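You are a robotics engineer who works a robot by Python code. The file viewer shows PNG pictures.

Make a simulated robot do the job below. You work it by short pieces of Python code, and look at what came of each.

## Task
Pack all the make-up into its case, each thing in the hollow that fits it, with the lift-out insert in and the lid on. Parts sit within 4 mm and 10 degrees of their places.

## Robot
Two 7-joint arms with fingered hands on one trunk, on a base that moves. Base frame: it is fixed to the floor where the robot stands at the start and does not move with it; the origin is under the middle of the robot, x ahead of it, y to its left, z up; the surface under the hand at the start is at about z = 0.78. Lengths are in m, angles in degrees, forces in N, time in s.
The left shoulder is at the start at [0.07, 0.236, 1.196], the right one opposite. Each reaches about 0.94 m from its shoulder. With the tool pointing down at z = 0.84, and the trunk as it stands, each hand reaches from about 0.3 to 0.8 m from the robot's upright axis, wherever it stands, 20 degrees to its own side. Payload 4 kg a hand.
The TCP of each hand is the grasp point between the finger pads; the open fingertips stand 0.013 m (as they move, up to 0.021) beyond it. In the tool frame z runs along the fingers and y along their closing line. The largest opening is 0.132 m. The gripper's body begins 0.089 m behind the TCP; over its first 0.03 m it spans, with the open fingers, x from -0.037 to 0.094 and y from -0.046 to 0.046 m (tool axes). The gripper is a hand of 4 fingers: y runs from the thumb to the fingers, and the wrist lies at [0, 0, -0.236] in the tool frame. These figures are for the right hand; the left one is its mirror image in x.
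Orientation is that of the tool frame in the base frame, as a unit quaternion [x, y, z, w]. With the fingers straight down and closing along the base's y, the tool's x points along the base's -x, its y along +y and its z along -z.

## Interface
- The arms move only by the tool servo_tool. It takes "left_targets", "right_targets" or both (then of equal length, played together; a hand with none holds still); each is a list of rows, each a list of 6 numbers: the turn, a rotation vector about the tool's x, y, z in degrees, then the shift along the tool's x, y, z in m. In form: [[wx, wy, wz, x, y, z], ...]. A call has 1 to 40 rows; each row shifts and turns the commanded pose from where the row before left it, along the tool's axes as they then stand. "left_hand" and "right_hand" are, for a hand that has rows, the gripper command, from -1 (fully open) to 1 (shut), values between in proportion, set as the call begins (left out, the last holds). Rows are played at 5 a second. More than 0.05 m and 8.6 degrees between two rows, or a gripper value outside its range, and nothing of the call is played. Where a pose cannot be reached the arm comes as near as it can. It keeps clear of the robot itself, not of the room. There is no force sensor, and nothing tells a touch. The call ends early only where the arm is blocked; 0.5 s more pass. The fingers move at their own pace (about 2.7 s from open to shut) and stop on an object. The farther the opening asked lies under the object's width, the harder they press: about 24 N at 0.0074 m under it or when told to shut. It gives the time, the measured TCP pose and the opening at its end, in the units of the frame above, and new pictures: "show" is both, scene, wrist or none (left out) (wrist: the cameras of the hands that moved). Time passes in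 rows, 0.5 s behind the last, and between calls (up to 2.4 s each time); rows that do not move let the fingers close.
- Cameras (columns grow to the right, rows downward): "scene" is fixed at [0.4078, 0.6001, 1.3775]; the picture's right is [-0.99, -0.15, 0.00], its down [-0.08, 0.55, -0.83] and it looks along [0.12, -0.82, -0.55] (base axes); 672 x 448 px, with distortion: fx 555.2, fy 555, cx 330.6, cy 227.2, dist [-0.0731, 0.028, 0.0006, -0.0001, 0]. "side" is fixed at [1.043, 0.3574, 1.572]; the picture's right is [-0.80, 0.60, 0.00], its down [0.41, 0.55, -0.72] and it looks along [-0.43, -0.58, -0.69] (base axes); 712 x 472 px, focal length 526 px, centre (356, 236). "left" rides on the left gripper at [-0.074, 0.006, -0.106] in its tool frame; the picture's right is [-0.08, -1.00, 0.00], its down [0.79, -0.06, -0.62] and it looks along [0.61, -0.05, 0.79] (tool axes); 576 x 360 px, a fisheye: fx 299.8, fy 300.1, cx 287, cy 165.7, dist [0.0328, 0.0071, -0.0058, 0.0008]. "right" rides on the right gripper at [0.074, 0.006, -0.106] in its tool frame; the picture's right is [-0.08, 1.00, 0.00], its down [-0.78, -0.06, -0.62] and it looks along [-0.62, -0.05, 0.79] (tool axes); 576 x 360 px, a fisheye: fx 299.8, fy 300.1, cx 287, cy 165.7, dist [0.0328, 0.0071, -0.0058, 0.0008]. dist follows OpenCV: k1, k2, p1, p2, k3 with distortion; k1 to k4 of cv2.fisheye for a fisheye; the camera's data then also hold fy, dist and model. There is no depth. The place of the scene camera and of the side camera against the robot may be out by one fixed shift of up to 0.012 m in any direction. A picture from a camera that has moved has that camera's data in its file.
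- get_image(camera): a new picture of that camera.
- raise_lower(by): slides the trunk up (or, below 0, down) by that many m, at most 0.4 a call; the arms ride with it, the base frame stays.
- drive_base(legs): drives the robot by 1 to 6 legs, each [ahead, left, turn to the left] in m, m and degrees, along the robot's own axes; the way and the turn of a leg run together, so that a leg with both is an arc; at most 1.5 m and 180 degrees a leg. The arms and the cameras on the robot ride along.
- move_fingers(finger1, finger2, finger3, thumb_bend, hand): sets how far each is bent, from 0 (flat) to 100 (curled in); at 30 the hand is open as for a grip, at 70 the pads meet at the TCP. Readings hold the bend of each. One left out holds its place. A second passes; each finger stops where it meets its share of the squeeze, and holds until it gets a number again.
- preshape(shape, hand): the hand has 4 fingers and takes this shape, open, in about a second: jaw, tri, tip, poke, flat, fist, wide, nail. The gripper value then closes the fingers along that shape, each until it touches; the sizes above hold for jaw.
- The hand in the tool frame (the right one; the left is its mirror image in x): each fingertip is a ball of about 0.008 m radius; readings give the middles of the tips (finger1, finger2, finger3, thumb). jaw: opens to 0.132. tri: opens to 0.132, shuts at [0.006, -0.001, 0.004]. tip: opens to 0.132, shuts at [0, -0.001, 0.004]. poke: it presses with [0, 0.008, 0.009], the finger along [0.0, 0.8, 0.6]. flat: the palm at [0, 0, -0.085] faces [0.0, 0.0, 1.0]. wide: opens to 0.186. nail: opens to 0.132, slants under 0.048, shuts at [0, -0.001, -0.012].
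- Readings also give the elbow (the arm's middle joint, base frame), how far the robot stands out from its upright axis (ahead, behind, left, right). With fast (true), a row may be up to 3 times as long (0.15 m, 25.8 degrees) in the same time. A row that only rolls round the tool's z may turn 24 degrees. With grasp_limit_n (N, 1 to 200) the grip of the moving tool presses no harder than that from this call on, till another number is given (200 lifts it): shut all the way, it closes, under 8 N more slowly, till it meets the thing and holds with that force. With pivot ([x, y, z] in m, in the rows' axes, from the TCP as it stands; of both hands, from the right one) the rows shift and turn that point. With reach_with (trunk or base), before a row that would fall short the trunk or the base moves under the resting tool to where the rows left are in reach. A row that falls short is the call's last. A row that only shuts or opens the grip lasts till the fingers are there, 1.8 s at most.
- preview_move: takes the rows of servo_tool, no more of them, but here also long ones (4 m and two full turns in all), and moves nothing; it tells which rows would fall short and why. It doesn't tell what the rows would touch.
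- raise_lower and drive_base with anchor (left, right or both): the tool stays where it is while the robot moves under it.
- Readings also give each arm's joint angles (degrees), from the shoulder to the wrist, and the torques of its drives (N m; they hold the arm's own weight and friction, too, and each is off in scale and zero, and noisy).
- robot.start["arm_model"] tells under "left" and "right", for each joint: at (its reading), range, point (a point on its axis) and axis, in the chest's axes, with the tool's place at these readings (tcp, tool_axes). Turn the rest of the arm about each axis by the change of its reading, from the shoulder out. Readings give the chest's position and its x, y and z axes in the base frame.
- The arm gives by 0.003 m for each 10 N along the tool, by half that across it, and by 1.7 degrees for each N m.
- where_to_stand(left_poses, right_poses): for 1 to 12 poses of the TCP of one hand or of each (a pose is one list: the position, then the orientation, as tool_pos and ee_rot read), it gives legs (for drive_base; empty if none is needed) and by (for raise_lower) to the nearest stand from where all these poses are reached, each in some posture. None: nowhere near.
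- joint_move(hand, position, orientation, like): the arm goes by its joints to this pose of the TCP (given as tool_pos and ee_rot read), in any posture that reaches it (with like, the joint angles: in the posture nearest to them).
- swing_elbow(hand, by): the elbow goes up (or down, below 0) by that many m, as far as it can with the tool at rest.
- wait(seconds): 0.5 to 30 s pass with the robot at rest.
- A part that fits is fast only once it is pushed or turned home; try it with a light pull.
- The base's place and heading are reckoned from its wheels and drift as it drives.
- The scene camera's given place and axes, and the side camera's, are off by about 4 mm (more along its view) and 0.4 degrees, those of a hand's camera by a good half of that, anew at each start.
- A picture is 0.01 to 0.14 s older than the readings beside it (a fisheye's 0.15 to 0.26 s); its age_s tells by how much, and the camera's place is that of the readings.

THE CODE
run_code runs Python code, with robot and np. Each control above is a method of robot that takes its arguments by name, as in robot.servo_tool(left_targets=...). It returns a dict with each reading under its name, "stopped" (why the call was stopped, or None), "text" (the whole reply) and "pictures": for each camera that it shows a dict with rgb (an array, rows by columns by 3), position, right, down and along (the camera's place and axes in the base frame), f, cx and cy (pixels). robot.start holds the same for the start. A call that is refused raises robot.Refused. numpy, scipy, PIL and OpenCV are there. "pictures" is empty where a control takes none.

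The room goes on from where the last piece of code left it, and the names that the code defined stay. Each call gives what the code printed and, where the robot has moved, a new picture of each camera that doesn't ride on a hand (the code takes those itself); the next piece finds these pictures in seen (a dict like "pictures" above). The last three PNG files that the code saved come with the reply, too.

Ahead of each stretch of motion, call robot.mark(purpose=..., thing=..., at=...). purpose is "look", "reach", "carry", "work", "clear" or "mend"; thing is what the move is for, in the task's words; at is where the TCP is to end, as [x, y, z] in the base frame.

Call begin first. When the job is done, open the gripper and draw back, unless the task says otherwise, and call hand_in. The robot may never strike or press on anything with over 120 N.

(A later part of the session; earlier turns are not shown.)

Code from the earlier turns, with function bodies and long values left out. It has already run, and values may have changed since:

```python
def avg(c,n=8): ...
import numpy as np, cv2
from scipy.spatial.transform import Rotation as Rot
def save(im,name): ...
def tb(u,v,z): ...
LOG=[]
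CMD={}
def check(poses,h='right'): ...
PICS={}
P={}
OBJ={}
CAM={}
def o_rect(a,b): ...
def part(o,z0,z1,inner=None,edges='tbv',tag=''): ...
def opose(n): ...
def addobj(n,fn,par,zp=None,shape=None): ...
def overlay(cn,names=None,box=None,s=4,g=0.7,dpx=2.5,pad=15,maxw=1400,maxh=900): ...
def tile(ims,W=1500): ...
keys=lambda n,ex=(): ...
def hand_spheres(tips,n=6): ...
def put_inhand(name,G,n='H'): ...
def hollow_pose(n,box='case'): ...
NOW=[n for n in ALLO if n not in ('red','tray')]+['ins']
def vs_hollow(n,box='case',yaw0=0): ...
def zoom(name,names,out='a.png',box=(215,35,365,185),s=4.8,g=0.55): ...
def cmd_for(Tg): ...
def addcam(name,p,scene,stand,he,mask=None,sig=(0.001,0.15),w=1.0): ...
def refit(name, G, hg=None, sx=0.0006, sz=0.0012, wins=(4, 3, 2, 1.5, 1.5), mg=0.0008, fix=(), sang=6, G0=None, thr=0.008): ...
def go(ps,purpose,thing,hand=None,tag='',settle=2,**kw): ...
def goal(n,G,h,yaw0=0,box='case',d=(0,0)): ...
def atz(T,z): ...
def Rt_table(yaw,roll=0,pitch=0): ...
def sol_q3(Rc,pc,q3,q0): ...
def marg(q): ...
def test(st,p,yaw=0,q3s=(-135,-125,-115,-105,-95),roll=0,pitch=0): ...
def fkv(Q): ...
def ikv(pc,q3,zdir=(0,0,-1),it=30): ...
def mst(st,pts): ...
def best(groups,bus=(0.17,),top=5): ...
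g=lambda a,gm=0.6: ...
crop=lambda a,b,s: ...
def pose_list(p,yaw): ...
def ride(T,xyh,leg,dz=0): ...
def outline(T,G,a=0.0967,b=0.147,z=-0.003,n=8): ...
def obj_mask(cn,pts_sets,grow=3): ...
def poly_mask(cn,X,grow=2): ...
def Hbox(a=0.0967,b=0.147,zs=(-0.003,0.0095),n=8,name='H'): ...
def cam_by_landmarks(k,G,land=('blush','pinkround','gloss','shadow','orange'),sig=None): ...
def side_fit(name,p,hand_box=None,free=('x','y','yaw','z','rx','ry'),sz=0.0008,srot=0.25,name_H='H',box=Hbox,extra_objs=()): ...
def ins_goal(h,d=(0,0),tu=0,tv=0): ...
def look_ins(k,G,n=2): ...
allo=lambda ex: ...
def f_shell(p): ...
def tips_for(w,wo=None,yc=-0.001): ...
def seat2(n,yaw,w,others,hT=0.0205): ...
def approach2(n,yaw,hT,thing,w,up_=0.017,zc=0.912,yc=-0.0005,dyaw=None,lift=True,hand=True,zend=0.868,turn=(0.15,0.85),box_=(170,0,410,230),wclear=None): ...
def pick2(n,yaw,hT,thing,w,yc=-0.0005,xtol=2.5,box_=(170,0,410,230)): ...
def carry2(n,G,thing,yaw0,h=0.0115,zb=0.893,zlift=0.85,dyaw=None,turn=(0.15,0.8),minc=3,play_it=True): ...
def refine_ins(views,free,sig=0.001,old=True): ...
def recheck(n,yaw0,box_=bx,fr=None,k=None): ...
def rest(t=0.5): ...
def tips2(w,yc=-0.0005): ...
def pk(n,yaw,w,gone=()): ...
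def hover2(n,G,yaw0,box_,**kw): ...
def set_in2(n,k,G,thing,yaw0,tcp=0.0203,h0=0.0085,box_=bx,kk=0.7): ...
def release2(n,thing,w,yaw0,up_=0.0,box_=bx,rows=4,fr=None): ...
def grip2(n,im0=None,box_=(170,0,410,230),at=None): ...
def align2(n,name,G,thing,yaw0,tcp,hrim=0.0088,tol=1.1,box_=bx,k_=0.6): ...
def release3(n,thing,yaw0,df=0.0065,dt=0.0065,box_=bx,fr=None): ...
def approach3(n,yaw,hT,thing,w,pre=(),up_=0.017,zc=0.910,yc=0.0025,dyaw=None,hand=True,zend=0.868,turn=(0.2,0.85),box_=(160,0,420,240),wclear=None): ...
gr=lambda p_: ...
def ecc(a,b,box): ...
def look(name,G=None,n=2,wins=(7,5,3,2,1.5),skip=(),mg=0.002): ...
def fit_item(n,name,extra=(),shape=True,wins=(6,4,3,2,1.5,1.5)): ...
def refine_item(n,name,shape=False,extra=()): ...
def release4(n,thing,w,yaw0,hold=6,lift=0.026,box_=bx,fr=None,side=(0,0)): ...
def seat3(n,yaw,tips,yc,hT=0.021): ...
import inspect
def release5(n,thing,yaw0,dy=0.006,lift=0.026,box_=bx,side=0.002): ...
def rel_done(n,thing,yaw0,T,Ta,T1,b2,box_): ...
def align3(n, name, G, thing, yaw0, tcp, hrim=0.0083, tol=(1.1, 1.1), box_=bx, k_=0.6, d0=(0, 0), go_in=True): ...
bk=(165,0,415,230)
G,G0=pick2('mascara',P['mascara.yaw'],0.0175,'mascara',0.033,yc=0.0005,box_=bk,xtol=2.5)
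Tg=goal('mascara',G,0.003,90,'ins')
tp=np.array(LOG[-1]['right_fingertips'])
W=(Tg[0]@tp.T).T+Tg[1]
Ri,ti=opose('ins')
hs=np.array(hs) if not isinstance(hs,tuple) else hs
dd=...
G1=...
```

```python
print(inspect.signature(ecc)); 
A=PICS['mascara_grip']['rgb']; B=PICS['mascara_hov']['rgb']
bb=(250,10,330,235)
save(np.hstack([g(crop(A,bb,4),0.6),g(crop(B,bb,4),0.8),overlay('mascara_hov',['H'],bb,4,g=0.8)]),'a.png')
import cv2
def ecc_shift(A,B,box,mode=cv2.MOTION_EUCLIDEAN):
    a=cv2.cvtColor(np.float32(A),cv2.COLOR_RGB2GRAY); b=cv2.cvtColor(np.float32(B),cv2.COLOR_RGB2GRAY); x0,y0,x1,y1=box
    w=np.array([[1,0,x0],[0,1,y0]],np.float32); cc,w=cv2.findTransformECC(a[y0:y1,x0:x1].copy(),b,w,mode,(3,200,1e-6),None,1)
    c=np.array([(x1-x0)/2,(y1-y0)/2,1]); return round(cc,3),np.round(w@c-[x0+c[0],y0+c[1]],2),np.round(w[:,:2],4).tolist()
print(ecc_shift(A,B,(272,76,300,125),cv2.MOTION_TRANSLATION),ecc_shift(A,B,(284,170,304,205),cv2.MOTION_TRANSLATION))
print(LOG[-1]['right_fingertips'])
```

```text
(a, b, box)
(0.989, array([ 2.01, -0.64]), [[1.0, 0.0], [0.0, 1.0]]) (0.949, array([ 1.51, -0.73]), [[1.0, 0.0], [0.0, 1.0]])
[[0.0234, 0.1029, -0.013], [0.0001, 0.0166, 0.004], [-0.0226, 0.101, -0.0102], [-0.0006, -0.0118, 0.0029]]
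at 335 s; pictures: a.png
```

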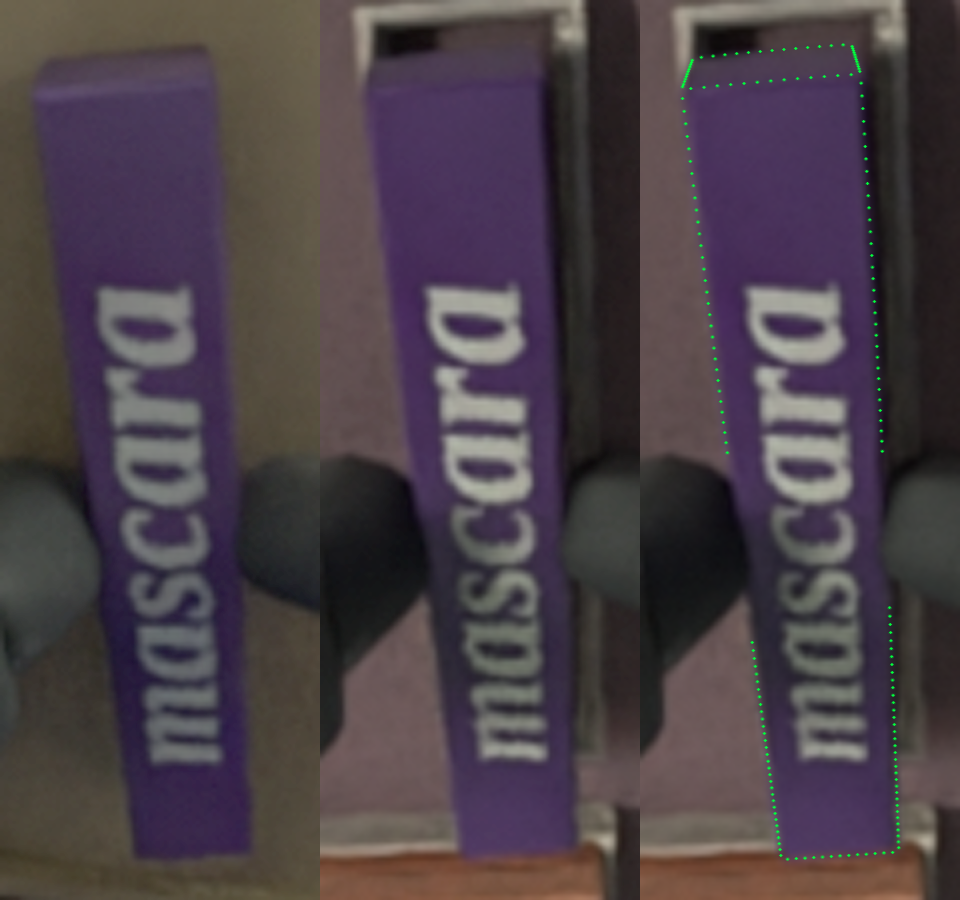

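```python
G=(Rot.from_rotvec(0.35*Rot.from_matrix(G1[0]@G[0].T).as_rotvec()).as_matrix()@G[0],np.array([-0.00115,0.00345,0.0176]))
put_inhand('mascara_hov',G); vs_hollow('mascara','ins',90)
bk=(170,0,410,240)
k=align3('mascara','mascara_hov',G,'mascara',90,0.0205,hrim=0.0088,box_=bk,k_=0.8,go_in=False)
```

```text
mascara vs hollow mm [-1.6 -1.7 10.5] yaw 0.1 tilt -0.4 0.2
rim mascara t=336.1 read-cmd mm [-1.2 -0.2  0.1] deg [-0.14 -0.02  0.02] open 0.1039 q [78.2, 90.7, -104.4, 108.6, -64.2, -8.2, 118.4] chest z 1.3262
{"right joints allow a turn about the tool's z of": [50.0, -290.0]}
mascara_rim cam in read tool [  73.3    3.3 -106.3] in cmd tool [  73.1    1.9 -106.4] rot [-0.08  0.04  0.06]
mascara_rim dC mm [-1.7 -0.3  1.4] dR [ 0.02 -0.17  0.04] n 1769 med 0.76
in hand: bottom [-0.6  3.4 17.7] grip [-0.4  3.4  5.1] up [1.  0.2] yaw 179.4 fit [(232, 250, 0.25)] sd z 0.3
mascara vs hollow mm [-0.1  1.   9.2] yaw -0.4 tilt 0.0 -0.3
NOT SET IN
at 336 s; pictures: scene, side, a.png
```

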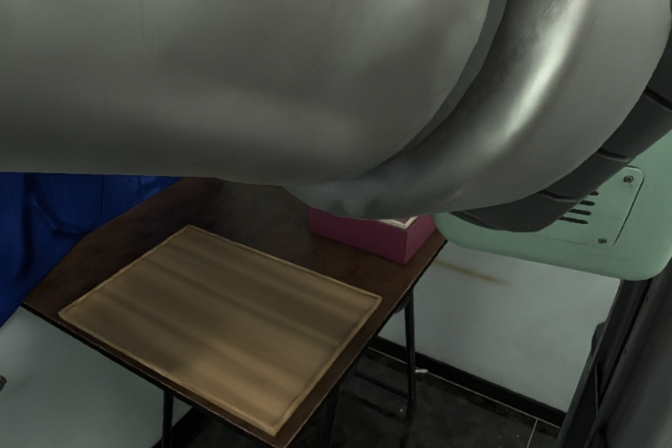

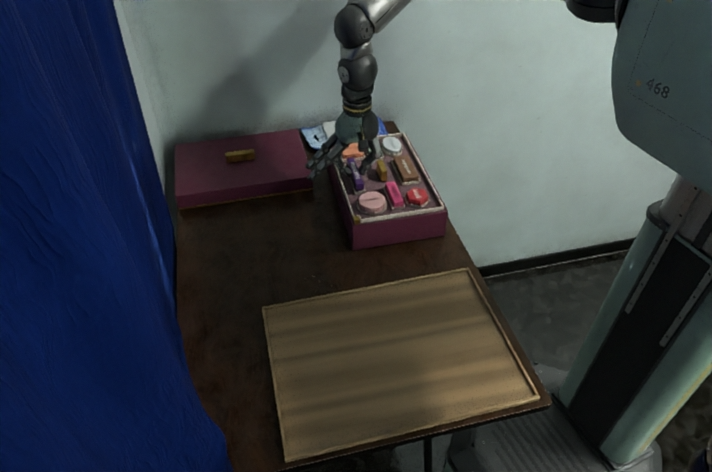

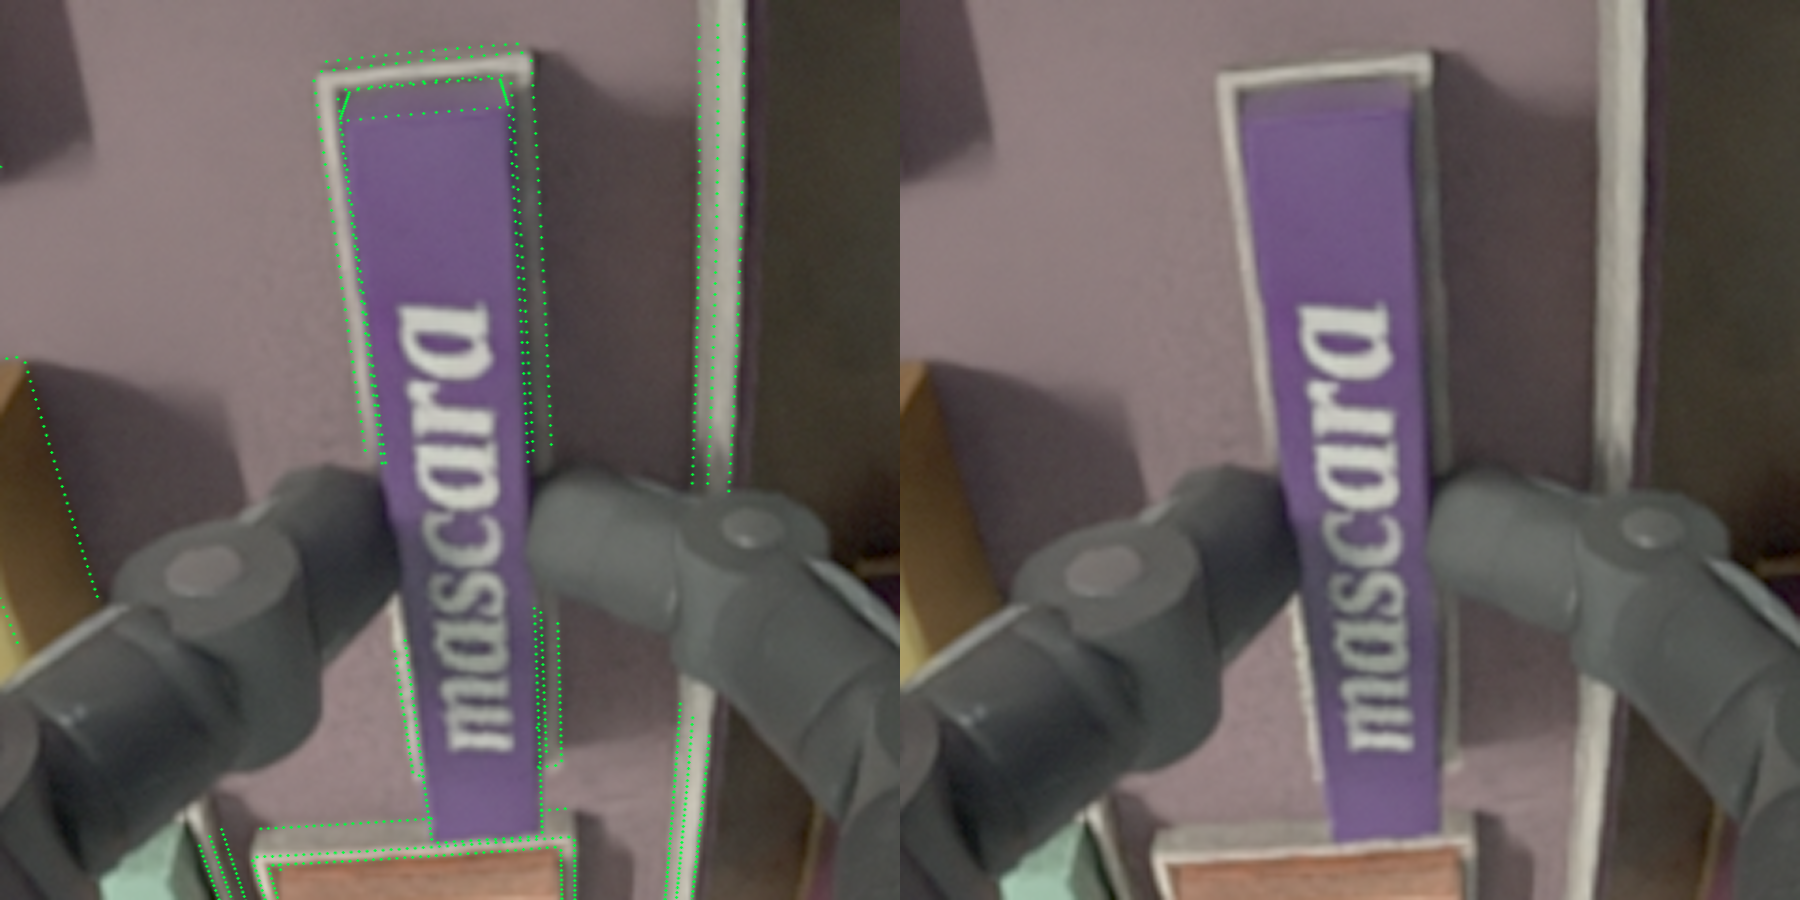

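```python
k=align3('mascara',k,G,'mascara',90,0.0205,hrim=0.0076,box_=bk,k_=0.7,d0=(0,-0.0002),go_in=False)
```

```text
rim mascara t=337.0 read-cmd mm [-2.4  0.6  0.8] deg [-0.22 -0.   -0.38] open 0.1039 q [78.1, 90.6, -104.4, 108.4, -64.0, -8.1, 117.7] chest z 1.3262
{"right joints allow a turn about the tool's z of": [50.0, -290.0]}
mascara_rim1 cam in read tool [  72.5    6.6 -106.2] in cmd tool [  73.1    3.2 -107. ] rot [-0.23  0.08 -0.27]
mascara_rim1 dC mm [-2.6 -0.   1.6] dR [ 0.02 -0.19 -0.07] n 1819 med 0.73
in hand: bottom [-1.5  3.4 17.8] grip [-1.3  3.4  5.2] up [ 0.6 -0. ] yaw 179.7 fit [(248, 252, 0.21)] sd z 0.3
mascara vs hollow mm [-0.1  0.   8.1] yaw 0.1 tilt -0.0 -0.2
NOT SET IN
at 337 s; pictures: scene, side, a.png
```

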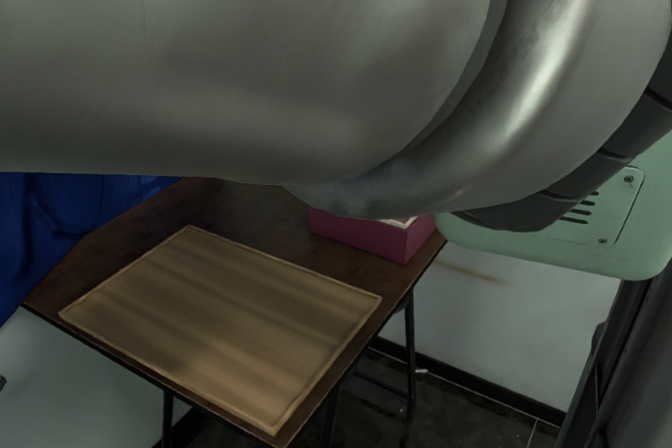

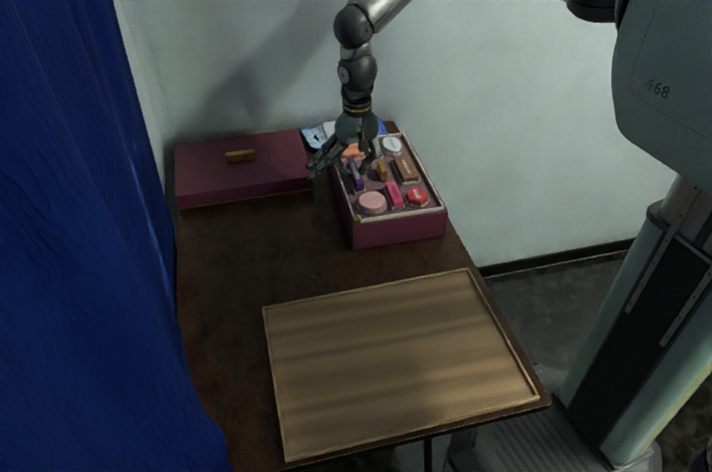

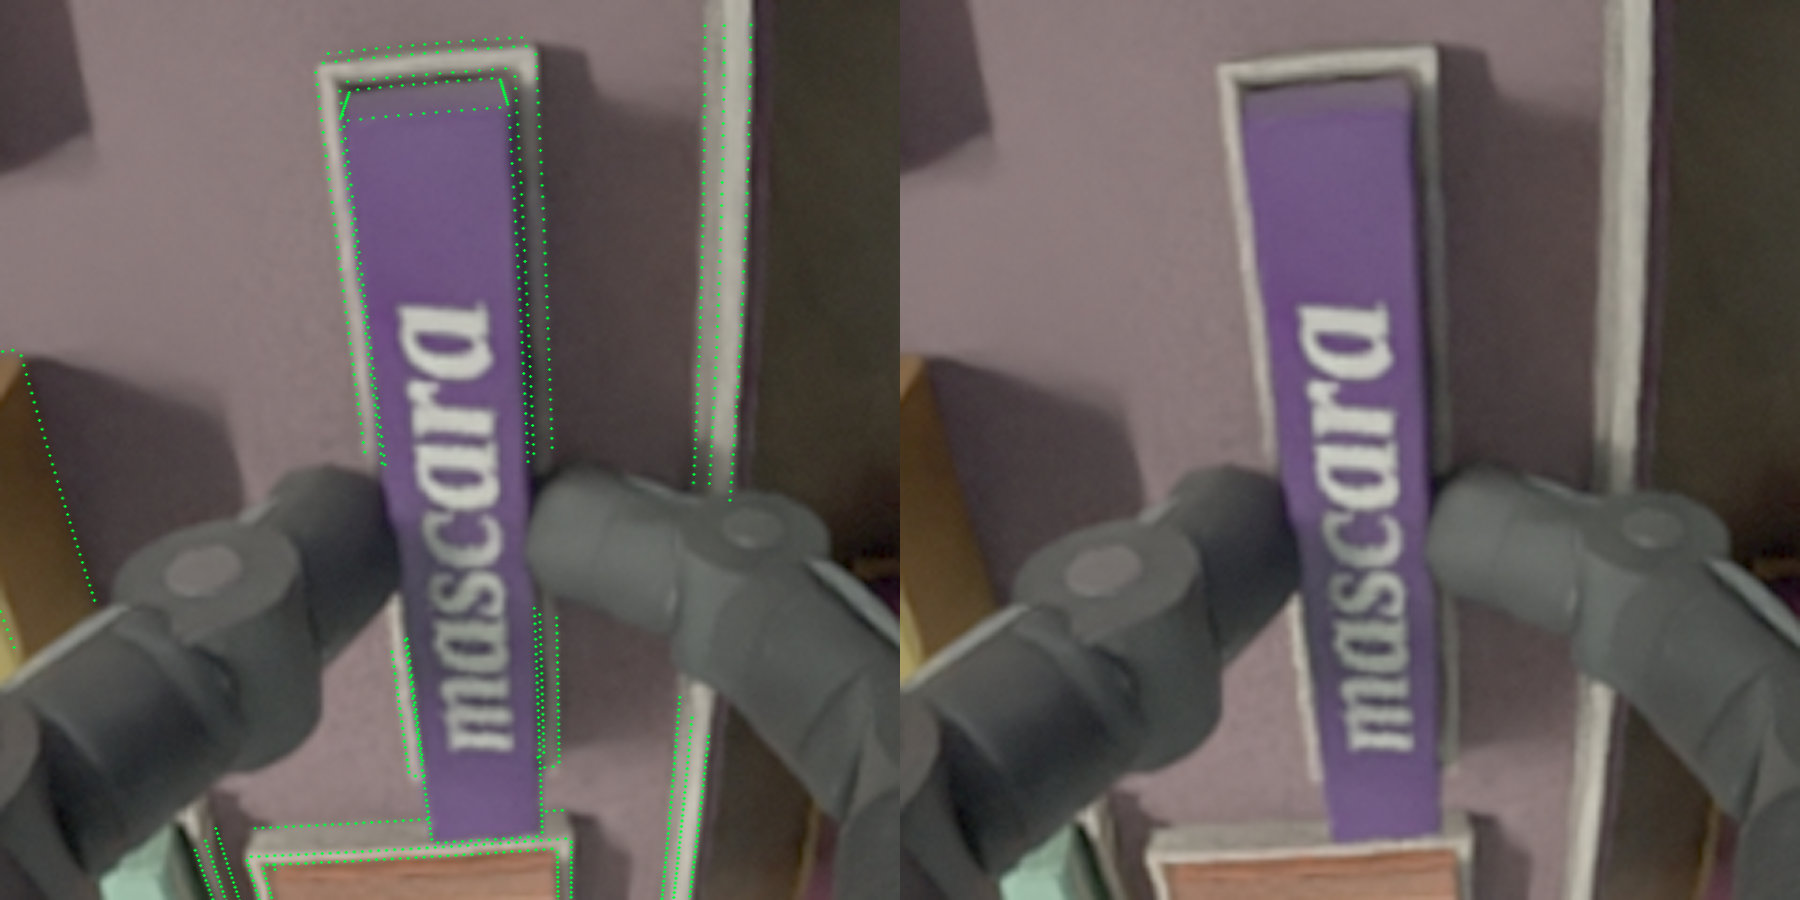

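```python
T=CMD['right']; dn=lambda z:(T[0],T[1]+tb(0,-0.0002,-z))
r=go([dn(0.003),dn(0.0054)],'carry','mascara',tag='in mascara',settle=2)
k='mascara_in'; look(k,G); PICS[k]['contact']=True; vs_hollow('mascara','ins',90); zoom(k,['ins','H'],'b.png',bk,4)
print(ecc_shift(PICS['mascara_hov']['rgb'],PICS[k]['rgb'],(274,75,302,125),cv2.MOTION_TRANSLATION),ecc_shift(PICS['mascara_hov']['rgb'],PICS[k]['rgb'],(286,170,306,205),cv2.MOTION_TRANSLATION))
G2=refit(k,G,sang=2.5,sz=0.0007,wins=(3,2,1.5,1.5)); vs_hollow('mascara','ins',90); print(LOG[-1]['right_fingertips'])
```

```text
in mascara t=337.9 read-cmd mm [-2.9  1.   1.8] deg [-0.22 -0.   -0.38] open 0.1039 q [77.5, 90.1, -104.8, 107.8, -63.0, -8.2, 117.5] chest z 1.3262
{"right joints allow a turn about the tool's z of": [50.0, -290.0]}
mascara_in cam in read tool [  71.7    6.2 -105.5] in cmd tool [  72.8    2.5 -107.3] rot [-0.29  0.03 -0.36]
mascara_in dC mm [-2.   0.2  1.3] dR [ 0.11 -0.12 -0.11] n 1870 med 0.73
mascara vs hollow mm [ 0.1 -0.   2.5] yaw 0.2 tilt 0.0 -0.2
(0.995, array([0.24, 0.56]), [[1.0, 0.0], [0.0, 1.0]]) (0.988, array([-0.13, -0.32]), [[1.0, 0.0], [0.0, 1.0]])
in hand: bottom [-0.8  3.  18. ] grip [-0.7  3.2  5.4] up [0.6 0.9] yaw -179.8 fit [(222, 243, 0.29)] sd z 0.3
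mascara vs hollow mm [-0.3  0.3  2.1] yaw -0.3 tilt -0.4 0.4
[[0.0234, 0.1029, -0.013], [0.0001, 0.0166, 0.004], [-0.0226, 0.101, -0.0102], [-0.0006, -0.0118, 0.0029]]
at 338 s; pictures: scene, side, b.png
```

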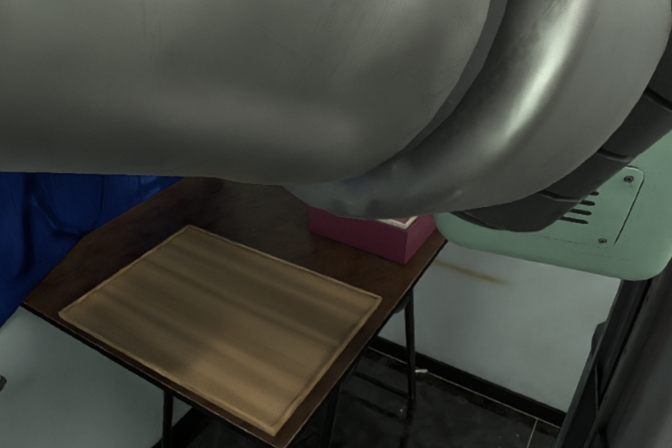

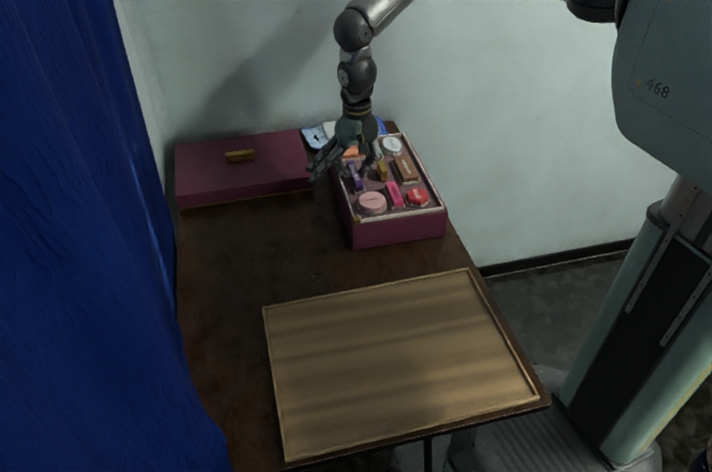

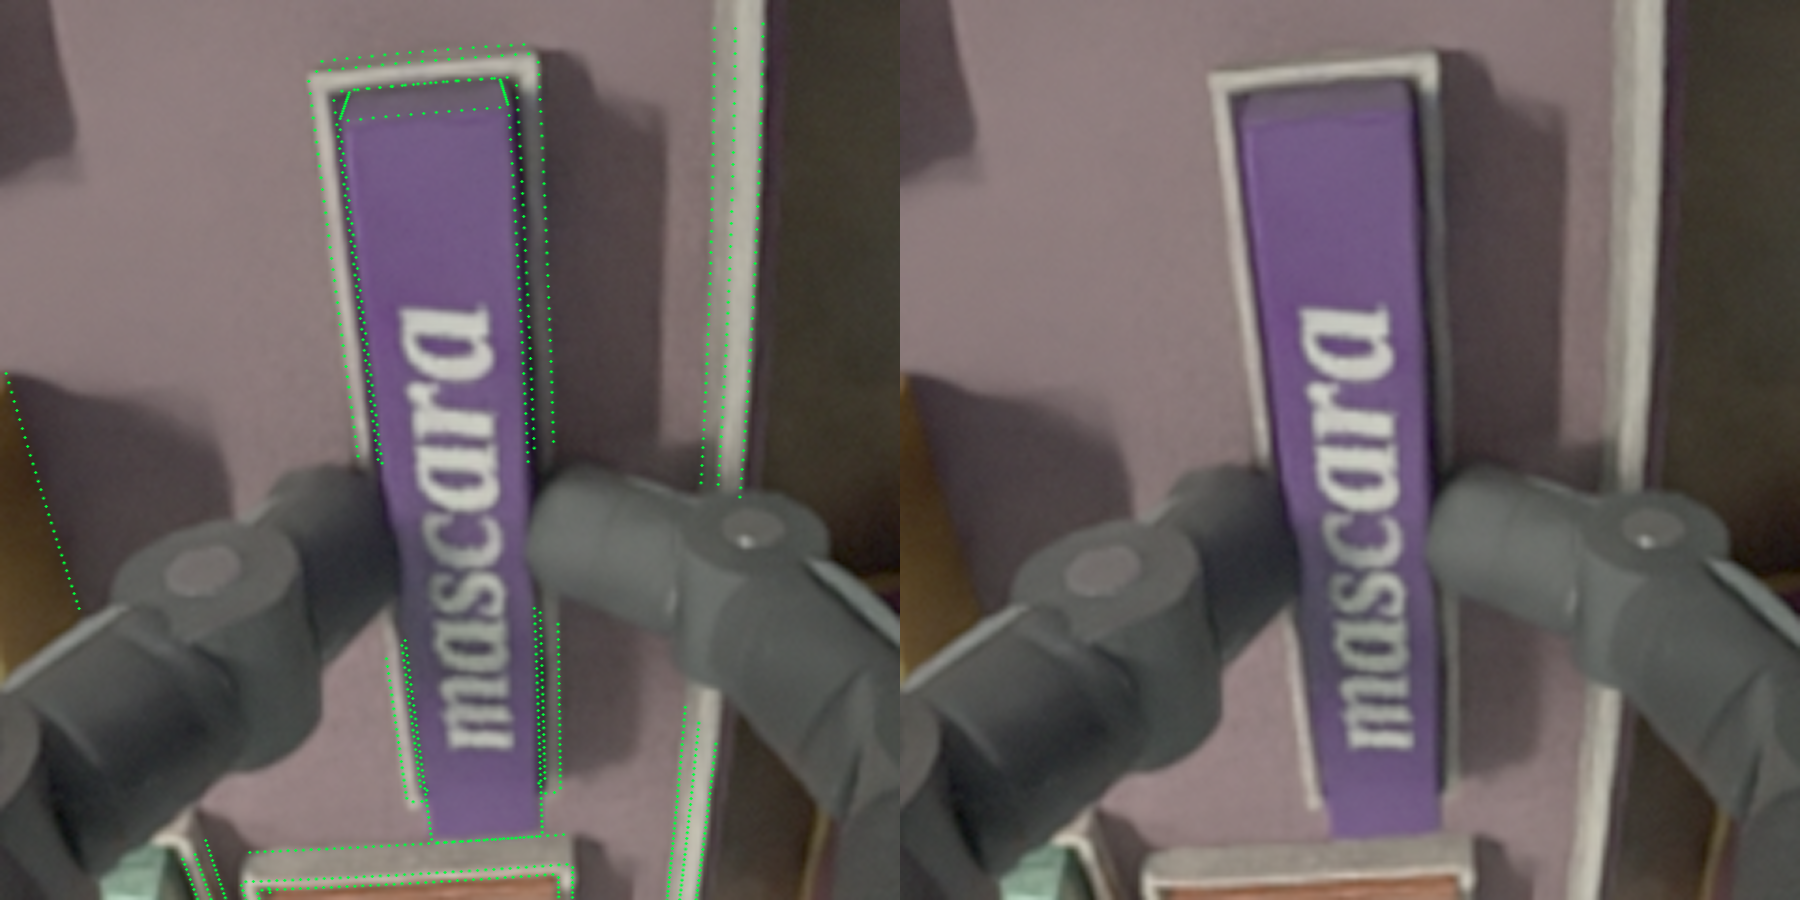

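```python
T,Ta,T1,b2=release5('mascara','mascara',90,dy=0.0055,side=0.0015,lift=0.032)
rel_done('mascara','mascara',90,T,Ta,T1,round(b2*2)/2,(170,0,410,220))
```

```text
[('ins:mascara:f4', 1.3, 0), ('shell:wall:f4', 11.3, 0), ('gloss_p::f4', 48.6, 0), ('shadow_p::f4', 58.2, 0), ('mint_p::f4', 59.3, 0)] bend 61.3468108327565
release mascara t 339.0 [[23.4, 102.9, -13.0], [-0.7, 23.9, 4.0], [-22.6, 101.7, -11.7], [-0.2, -12.6, 3.2]] [0.0, 61.0, 2.0, 68.0] 0.1042
lift mascara t=340.0 read-cmd mm [-2.3  1.2  1.8] deg [-0.38  0.03 -0.38] open 0.104 q [79.7, 92.6, -101.1, 110.9, -68.8, -7.2, 118.7] chest z 1.3262
{"right joints allow a turn about the tool's z of": [50.0, -290.0]}
[[23.4, 102.9, -13.0], [0.2, 22.8, 4.9], [-23.5, 100.8, -11.1], [-0.1, -12.7, 4.0]]
mascara_rel cam in read tool [  73.4    5.  -106.4] in cmd tool [  74.5    1.5 -108.2] rot [-0.39  0.01 -0.35]
mascara_rel dC mm [-1.9 -0.2 -0.7] dR [ 0.1  -0.12 -0.11] n 1757 med 0.72
mascara placed: off mm [0.6 0.7 0. ] yaw -0.1 tilt 0.0 0.0 [(193, 195, 0.42026737186088386)]
mascara placed: off mm [ 1.3 -0.3 -2. ] yaw -0.1 tilt -1.3 -2.6 [(293, 295, 0.20922902805116328)]
at 340 s; pictures: scene, side, c.png
```

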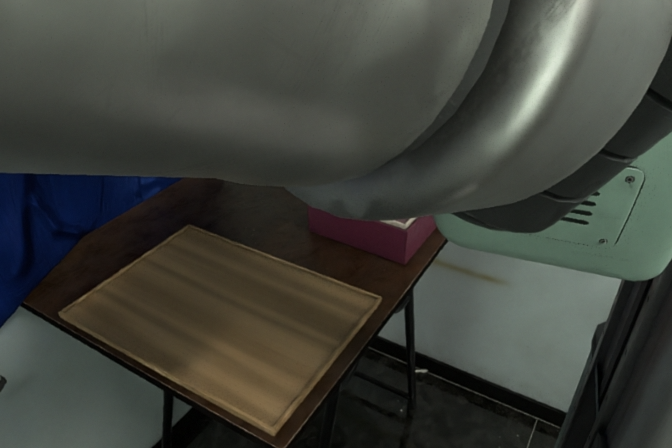

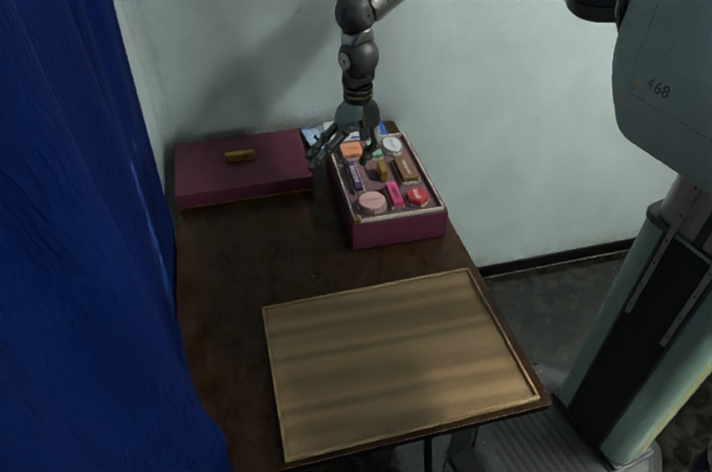

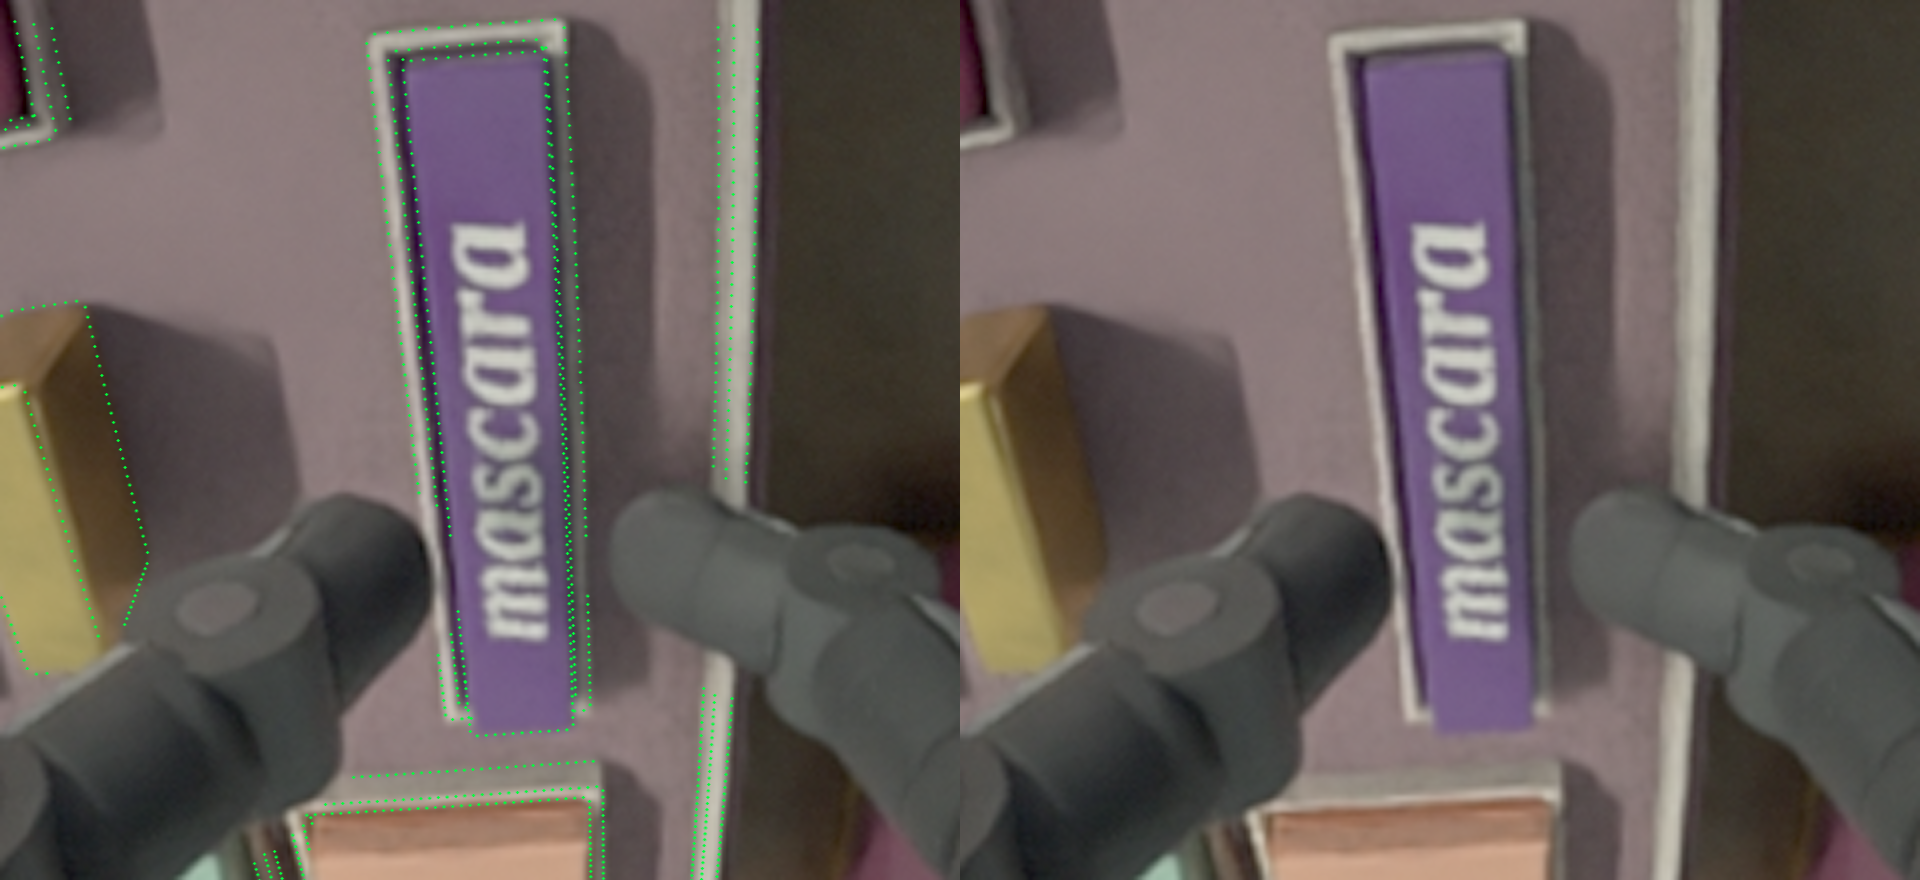

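```python
S=avg('side',4)
print(type(S), S.keys() if isinstance(S,dict) else S.shape)
Simg=S['rgb'] if isinstance(S,dict) else S
save(g(crop(Simg,(160,105,470,260),6),0.7),'a.png')
save(tile([g(crop(PICS[k]['rgb'],(0,0,576,360),1.7),0.6) for k in ('B0','ins_pre','mascara_rel','mint_rel')],2000),'b.png')
print([k for k in CAM if not k.endswith(('_at','_grip','_in','_rim','_pre'))])
```

```text
<class 'dict'> dict_keys(['position', 'right', 'down', 'along', 'f', 'cx', 'cy', 'age_s', 'rgb', 'rgbf', 'sd'])
['side', 'scene', 'r0', 'l0', 'r1', 'r2', 'r3', 'l1', 'red_grip2', 'red_up', 'red_over', 'red_hov', 'red_rel', 'teal_hov', 'teal_rel', 'gold_hov', 'gold_rel', 'purple_hov', 'purple_rel', 'jar_hov', 'jar_rel', 'yellow_hov', 'yellow_rel', 'blue_hov', 'blue_rel', 'beige_hov', 'beige_rel', 'green_grip2', 'green_hov', 'green_rel', 'black_hov', 'black_rel', 'B0', 'ins_up', 'ins_hov', 'side_ih', 'ins_c1', 'ins_c2', 'ins_off', 'oval_hov', 'oval_rel', 'oval_rel2', 'oval_rel3', 'pinkround_hov', 'pinkround_rel', 'orange_hov', 'orange_rel', 'shadow_hov', 'shadow_rel', 'blush_hov', 'blush_rel', 'gloss_hov', 'gloss_rim1', 'gloss_rel', 'mint_hov', 'mint_rel', 'mascara_hov', 'mascara_rim1', 'mascara_rel']
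at 340 s; pictures: a.png, b.png
```

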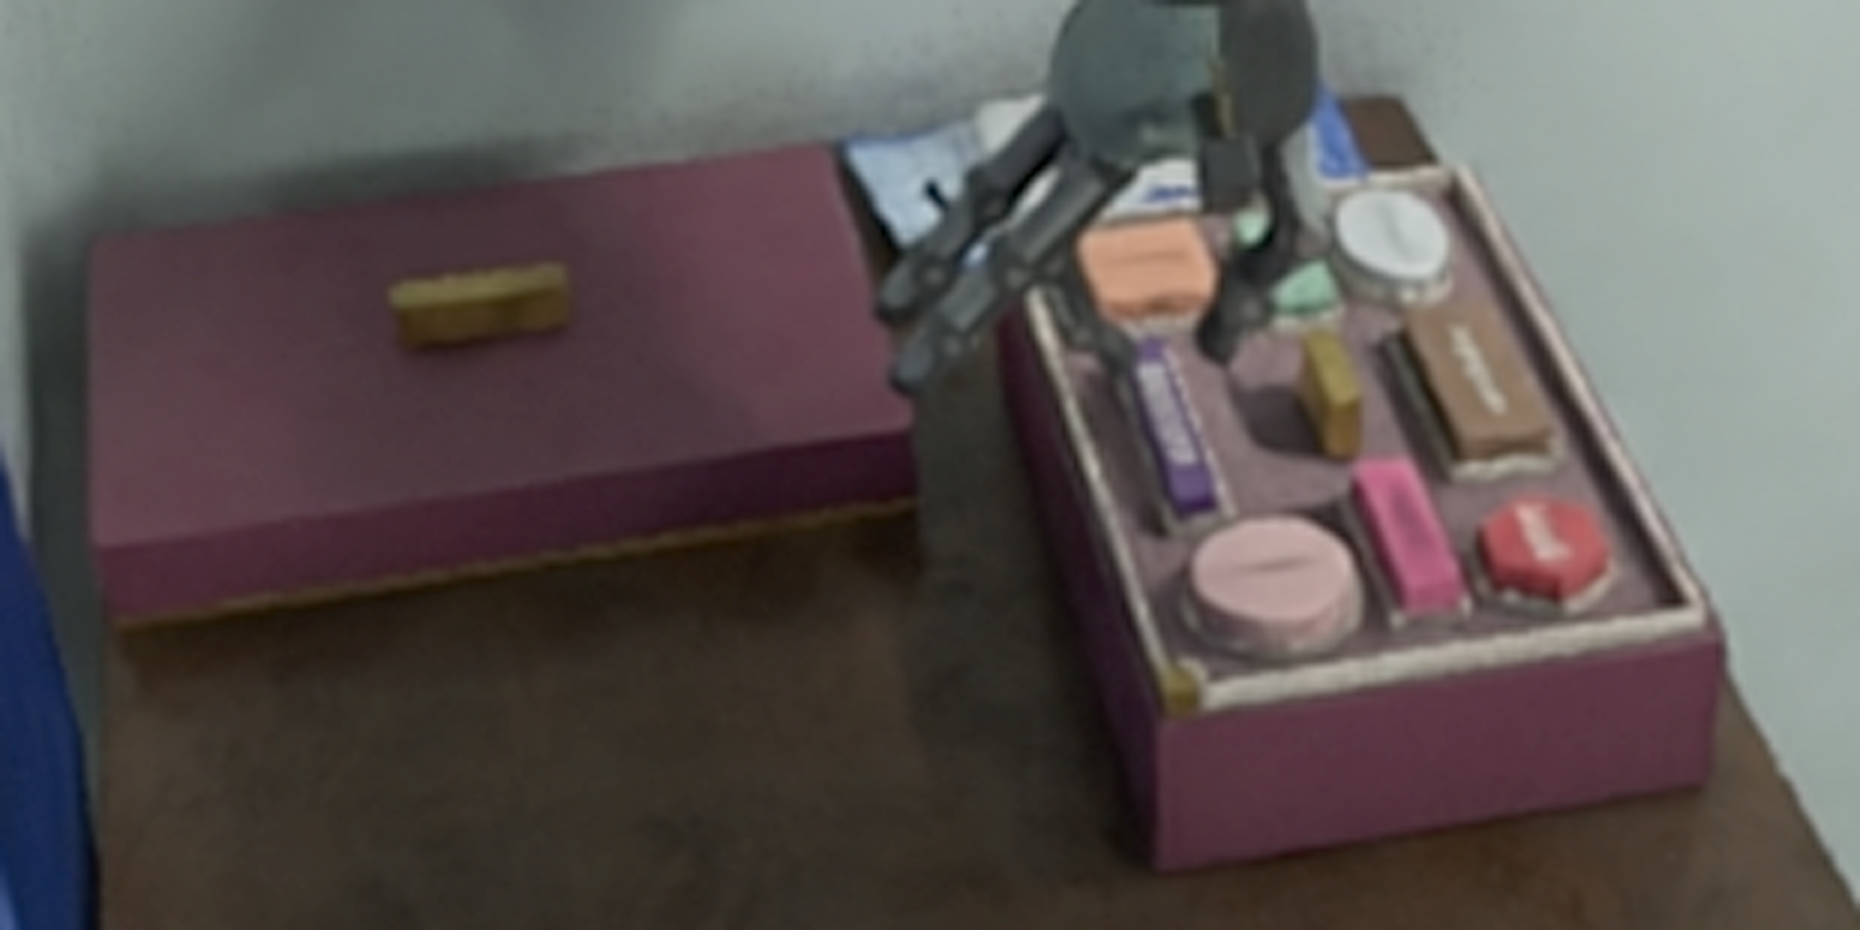

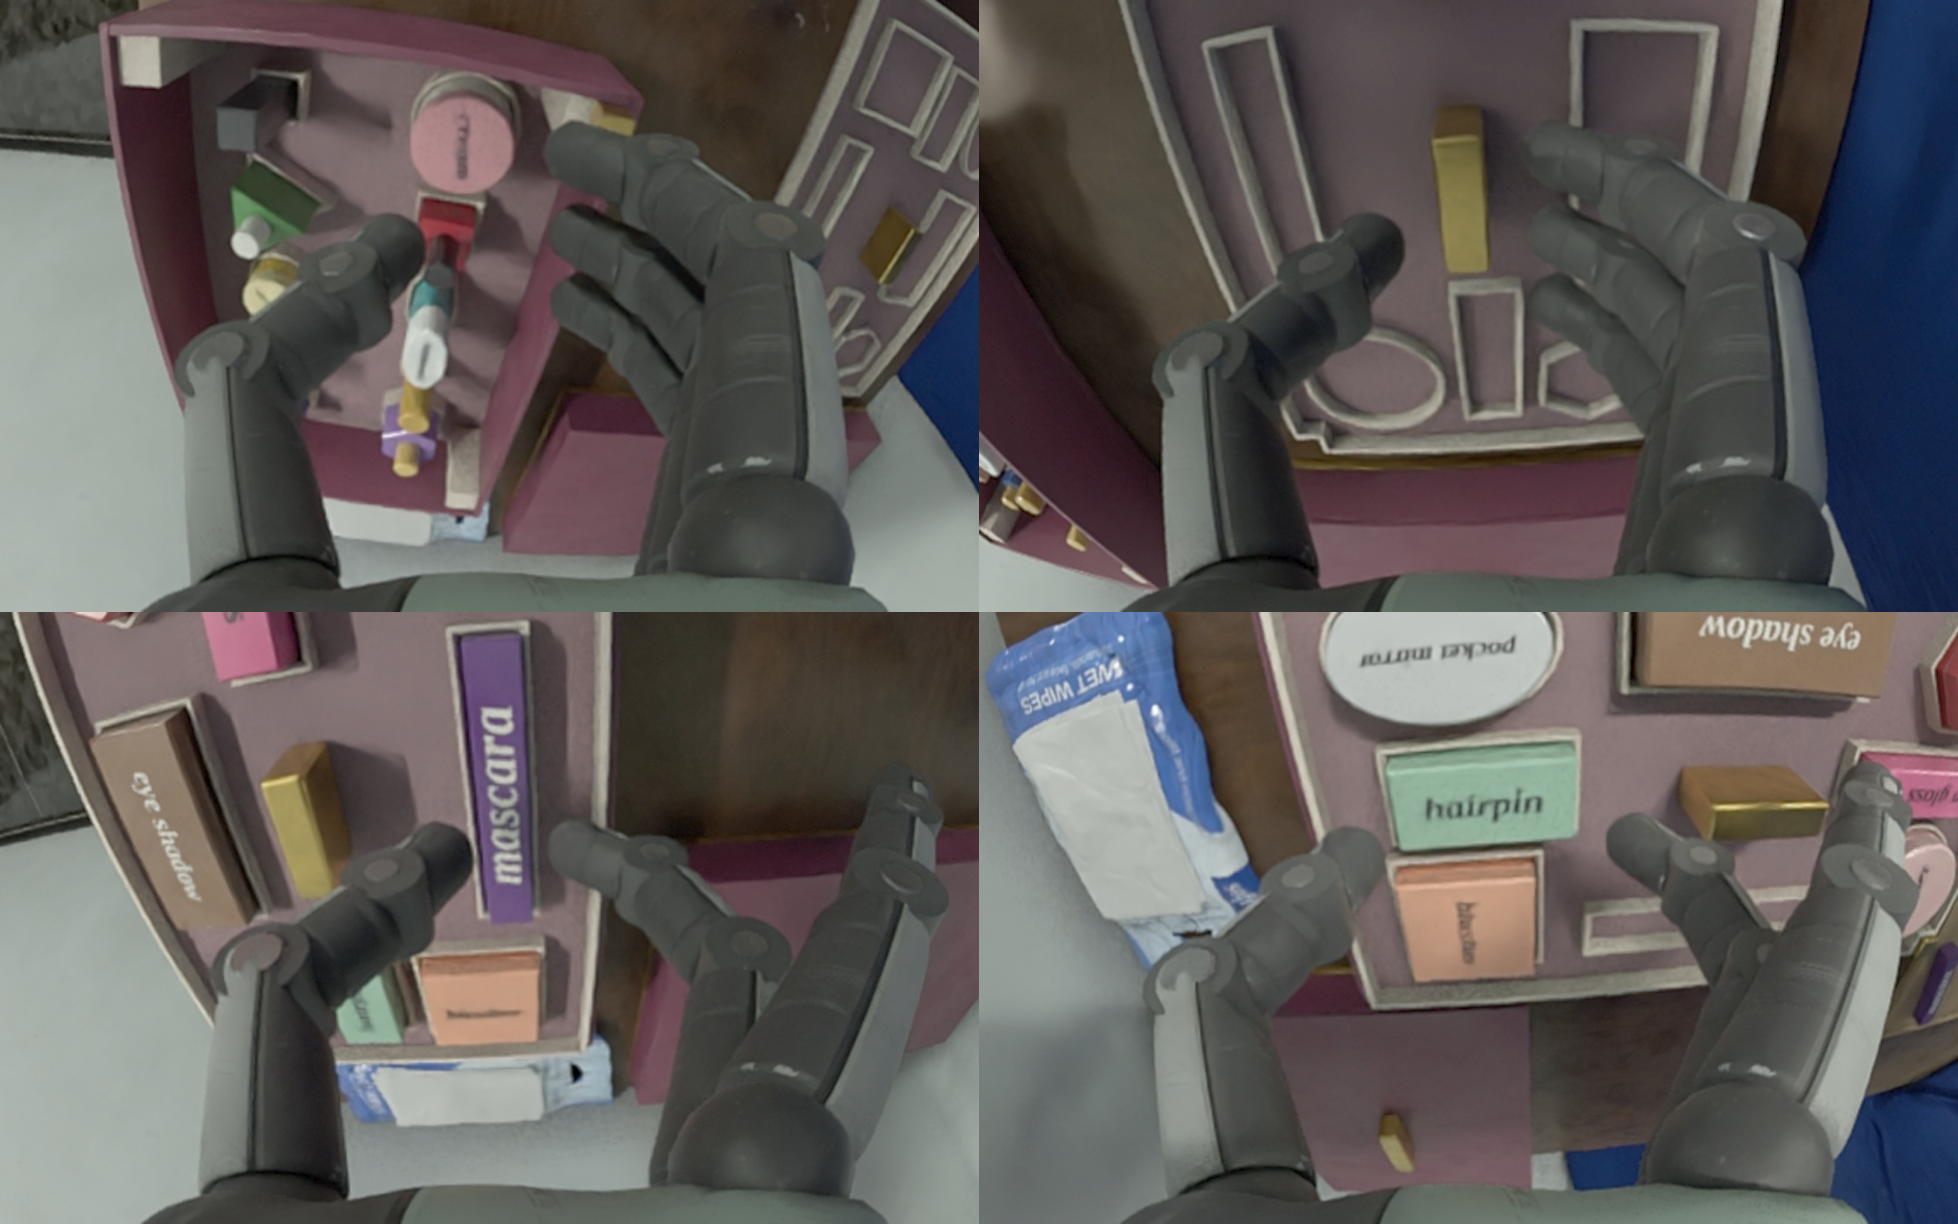

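```python
print({k:round(float(v),4) for k,v in P.items() if k.startswith('g.') or (k.startswith(('case.','shell.')) and not any(n in k for n in ('red','teal','gold','purple','jar','yellow','blue','beige','green','black')))})
print(OBJ['case']['zp'],OBJ['ins']['zp'],OBJ['shell']['zp'],OBJ['shell']['shape'],keys('ins')[:8], CAM['side'].keys(), CAM['side']['stand'],CAM['side']['he'],CAM['side_ih']['stand'],CAM['side_ih']['he'],CAM['side_ih']['sig'])
print([ (q['tag'],q.keys()) for q in OBJ['ins']['fn'](lambda k:P['ins.'+k])][-1], [(q['tag'],q['z0'],q['z1'],q['edges']) for q in OBJ['ins']['fn'](lambda k:P['ins.'+k])])
print(CAM['side']['C'],CAM['side_ih']['C'])
```

```text
{'g.zt': 0.7849, 'g.zc': 0.7867, 'case.x': 0.5422, 'case.y': -0.1889, 'case.yaw': -0.7111, 'case.a': 0.197, 'case.b': 0.2964, 'case.w': 0.0046, 'case.h': 0.0645, 'case.pw': 0.0202, 'case.ph': 0.0602, 'case.kw': 0.0114, 'case.kh': 0.0761, 'case.t': 0.0021, 'case.hr': 0.013, 'case.fz': 0.0042, 'g.zi': 0.8508, 'case.pi': 0.0109, 'case.ki': 0.006, 'case.insx': 0.0, 'case.insy': 0.0, 'g.zi_old': 0.7827, 'shell.x': 0.5422, 'shell.y': -0.1889, 'shell.yaw': -0.7111}
g.zc g.zi g.zc case ['ins.x', 'ins.y', 'ins.yaw', 'ins.a', 'ins.b', 'ins.nt', 'ins.h', 'ins.w'] dict_keys(['f', 'cx', 'cy', 'R0', 'C0', 'rgbf', 'scene', 'stand', 'he', 'mask', 'sig', 'w', 'img', 'R', 'C']) side side side side (0.006, 0.4)
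('handle', dict_keys(['o', 'z0', 'z1', 'inner', 'edges', 'tag'])) [('pinkround', 0, np.float64(0.0065389110706532035), 'tb'), ('oval', 0, np.float64(0.0065389110706532035), 'tb'), ('blush', 0, np.float64(0.0065389110706532035), 'tb'), ('orange', 0, np.float64(0.0065389110706532035), 'tb'), ('gloss', 0, np.float64(0.0065389110706532035), 'tb'), ('shadow', 0, np.float64(0.0065389110706532035), 'tb'), ('mint', 0, np.float64(0.0065389110706532035), 'tb'), ('mascara', 0, np.float64(0.0065389110706532035), 'tb'), ('edge', 0, np.float64(0.009245492776973842), 'tb'), ('handle', 0, np.float64(0.028077900231879296), 'tbv')]
[0.833 0.732 1.573] [0.829 0.733 1.573]
at 340 s; pictures: none, as the robot has not moved
```

```python
P['g.zl']=0.7825
def f_lid(p):
    a,b=p('a'),p('b'); e=p('e')
    return [part(o_rect(a,b),p('ht'),p('h'),edges='tbv',tag='body'),part(o_rect(a+2*e,b+2*e),0,p('ht'),edges='tb',tag='trim'),
            part(o_rect(p('hw'),p('hl')),p('h'),p('h')+p('hh'),edges='tbv',tag='handle')]
addobj('lid',f_lid,dict(x=0.842,y=-0.37,yaw=90,rx=0,ry=0,dz=0,a=0.208,b=0.308,h=0.039,ht=0.005,e=0.001,hw=0.012,hl=0.06,hh=0.022),zp='g.zl')
addcam('side_L',S,[o for o in NOW]+['lid'],'side','side',sig=(0.006,0.4)); CAM['side_L']['R'],CAM['side_L']['C']=CAM['side']['R'].copy(),CAM['side']['C'].copy()
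LV=['mint_rel','mint_hov','oval_hov','oval_rel3','orange_rel','shadow_rel','mascara_rel','B0','ins_pre','ins_up']
for k in LV:
    if 'lid' not in CAM[k]['scene']: CAM[k]['scene']=list(CAM[k]['scene'])+['lid']
save(overlay('side_L',['lid','shell','ins'],(160,105,470,260),6,g=0.7,maxw=1900),'a.png')
save(tile([overlay(k,['lid'],(0,150,576,360),1.7,g=0.7) for k in LV],2000),'b.png')
```

```text
at 340 s; pictures: a.png, b.png
```

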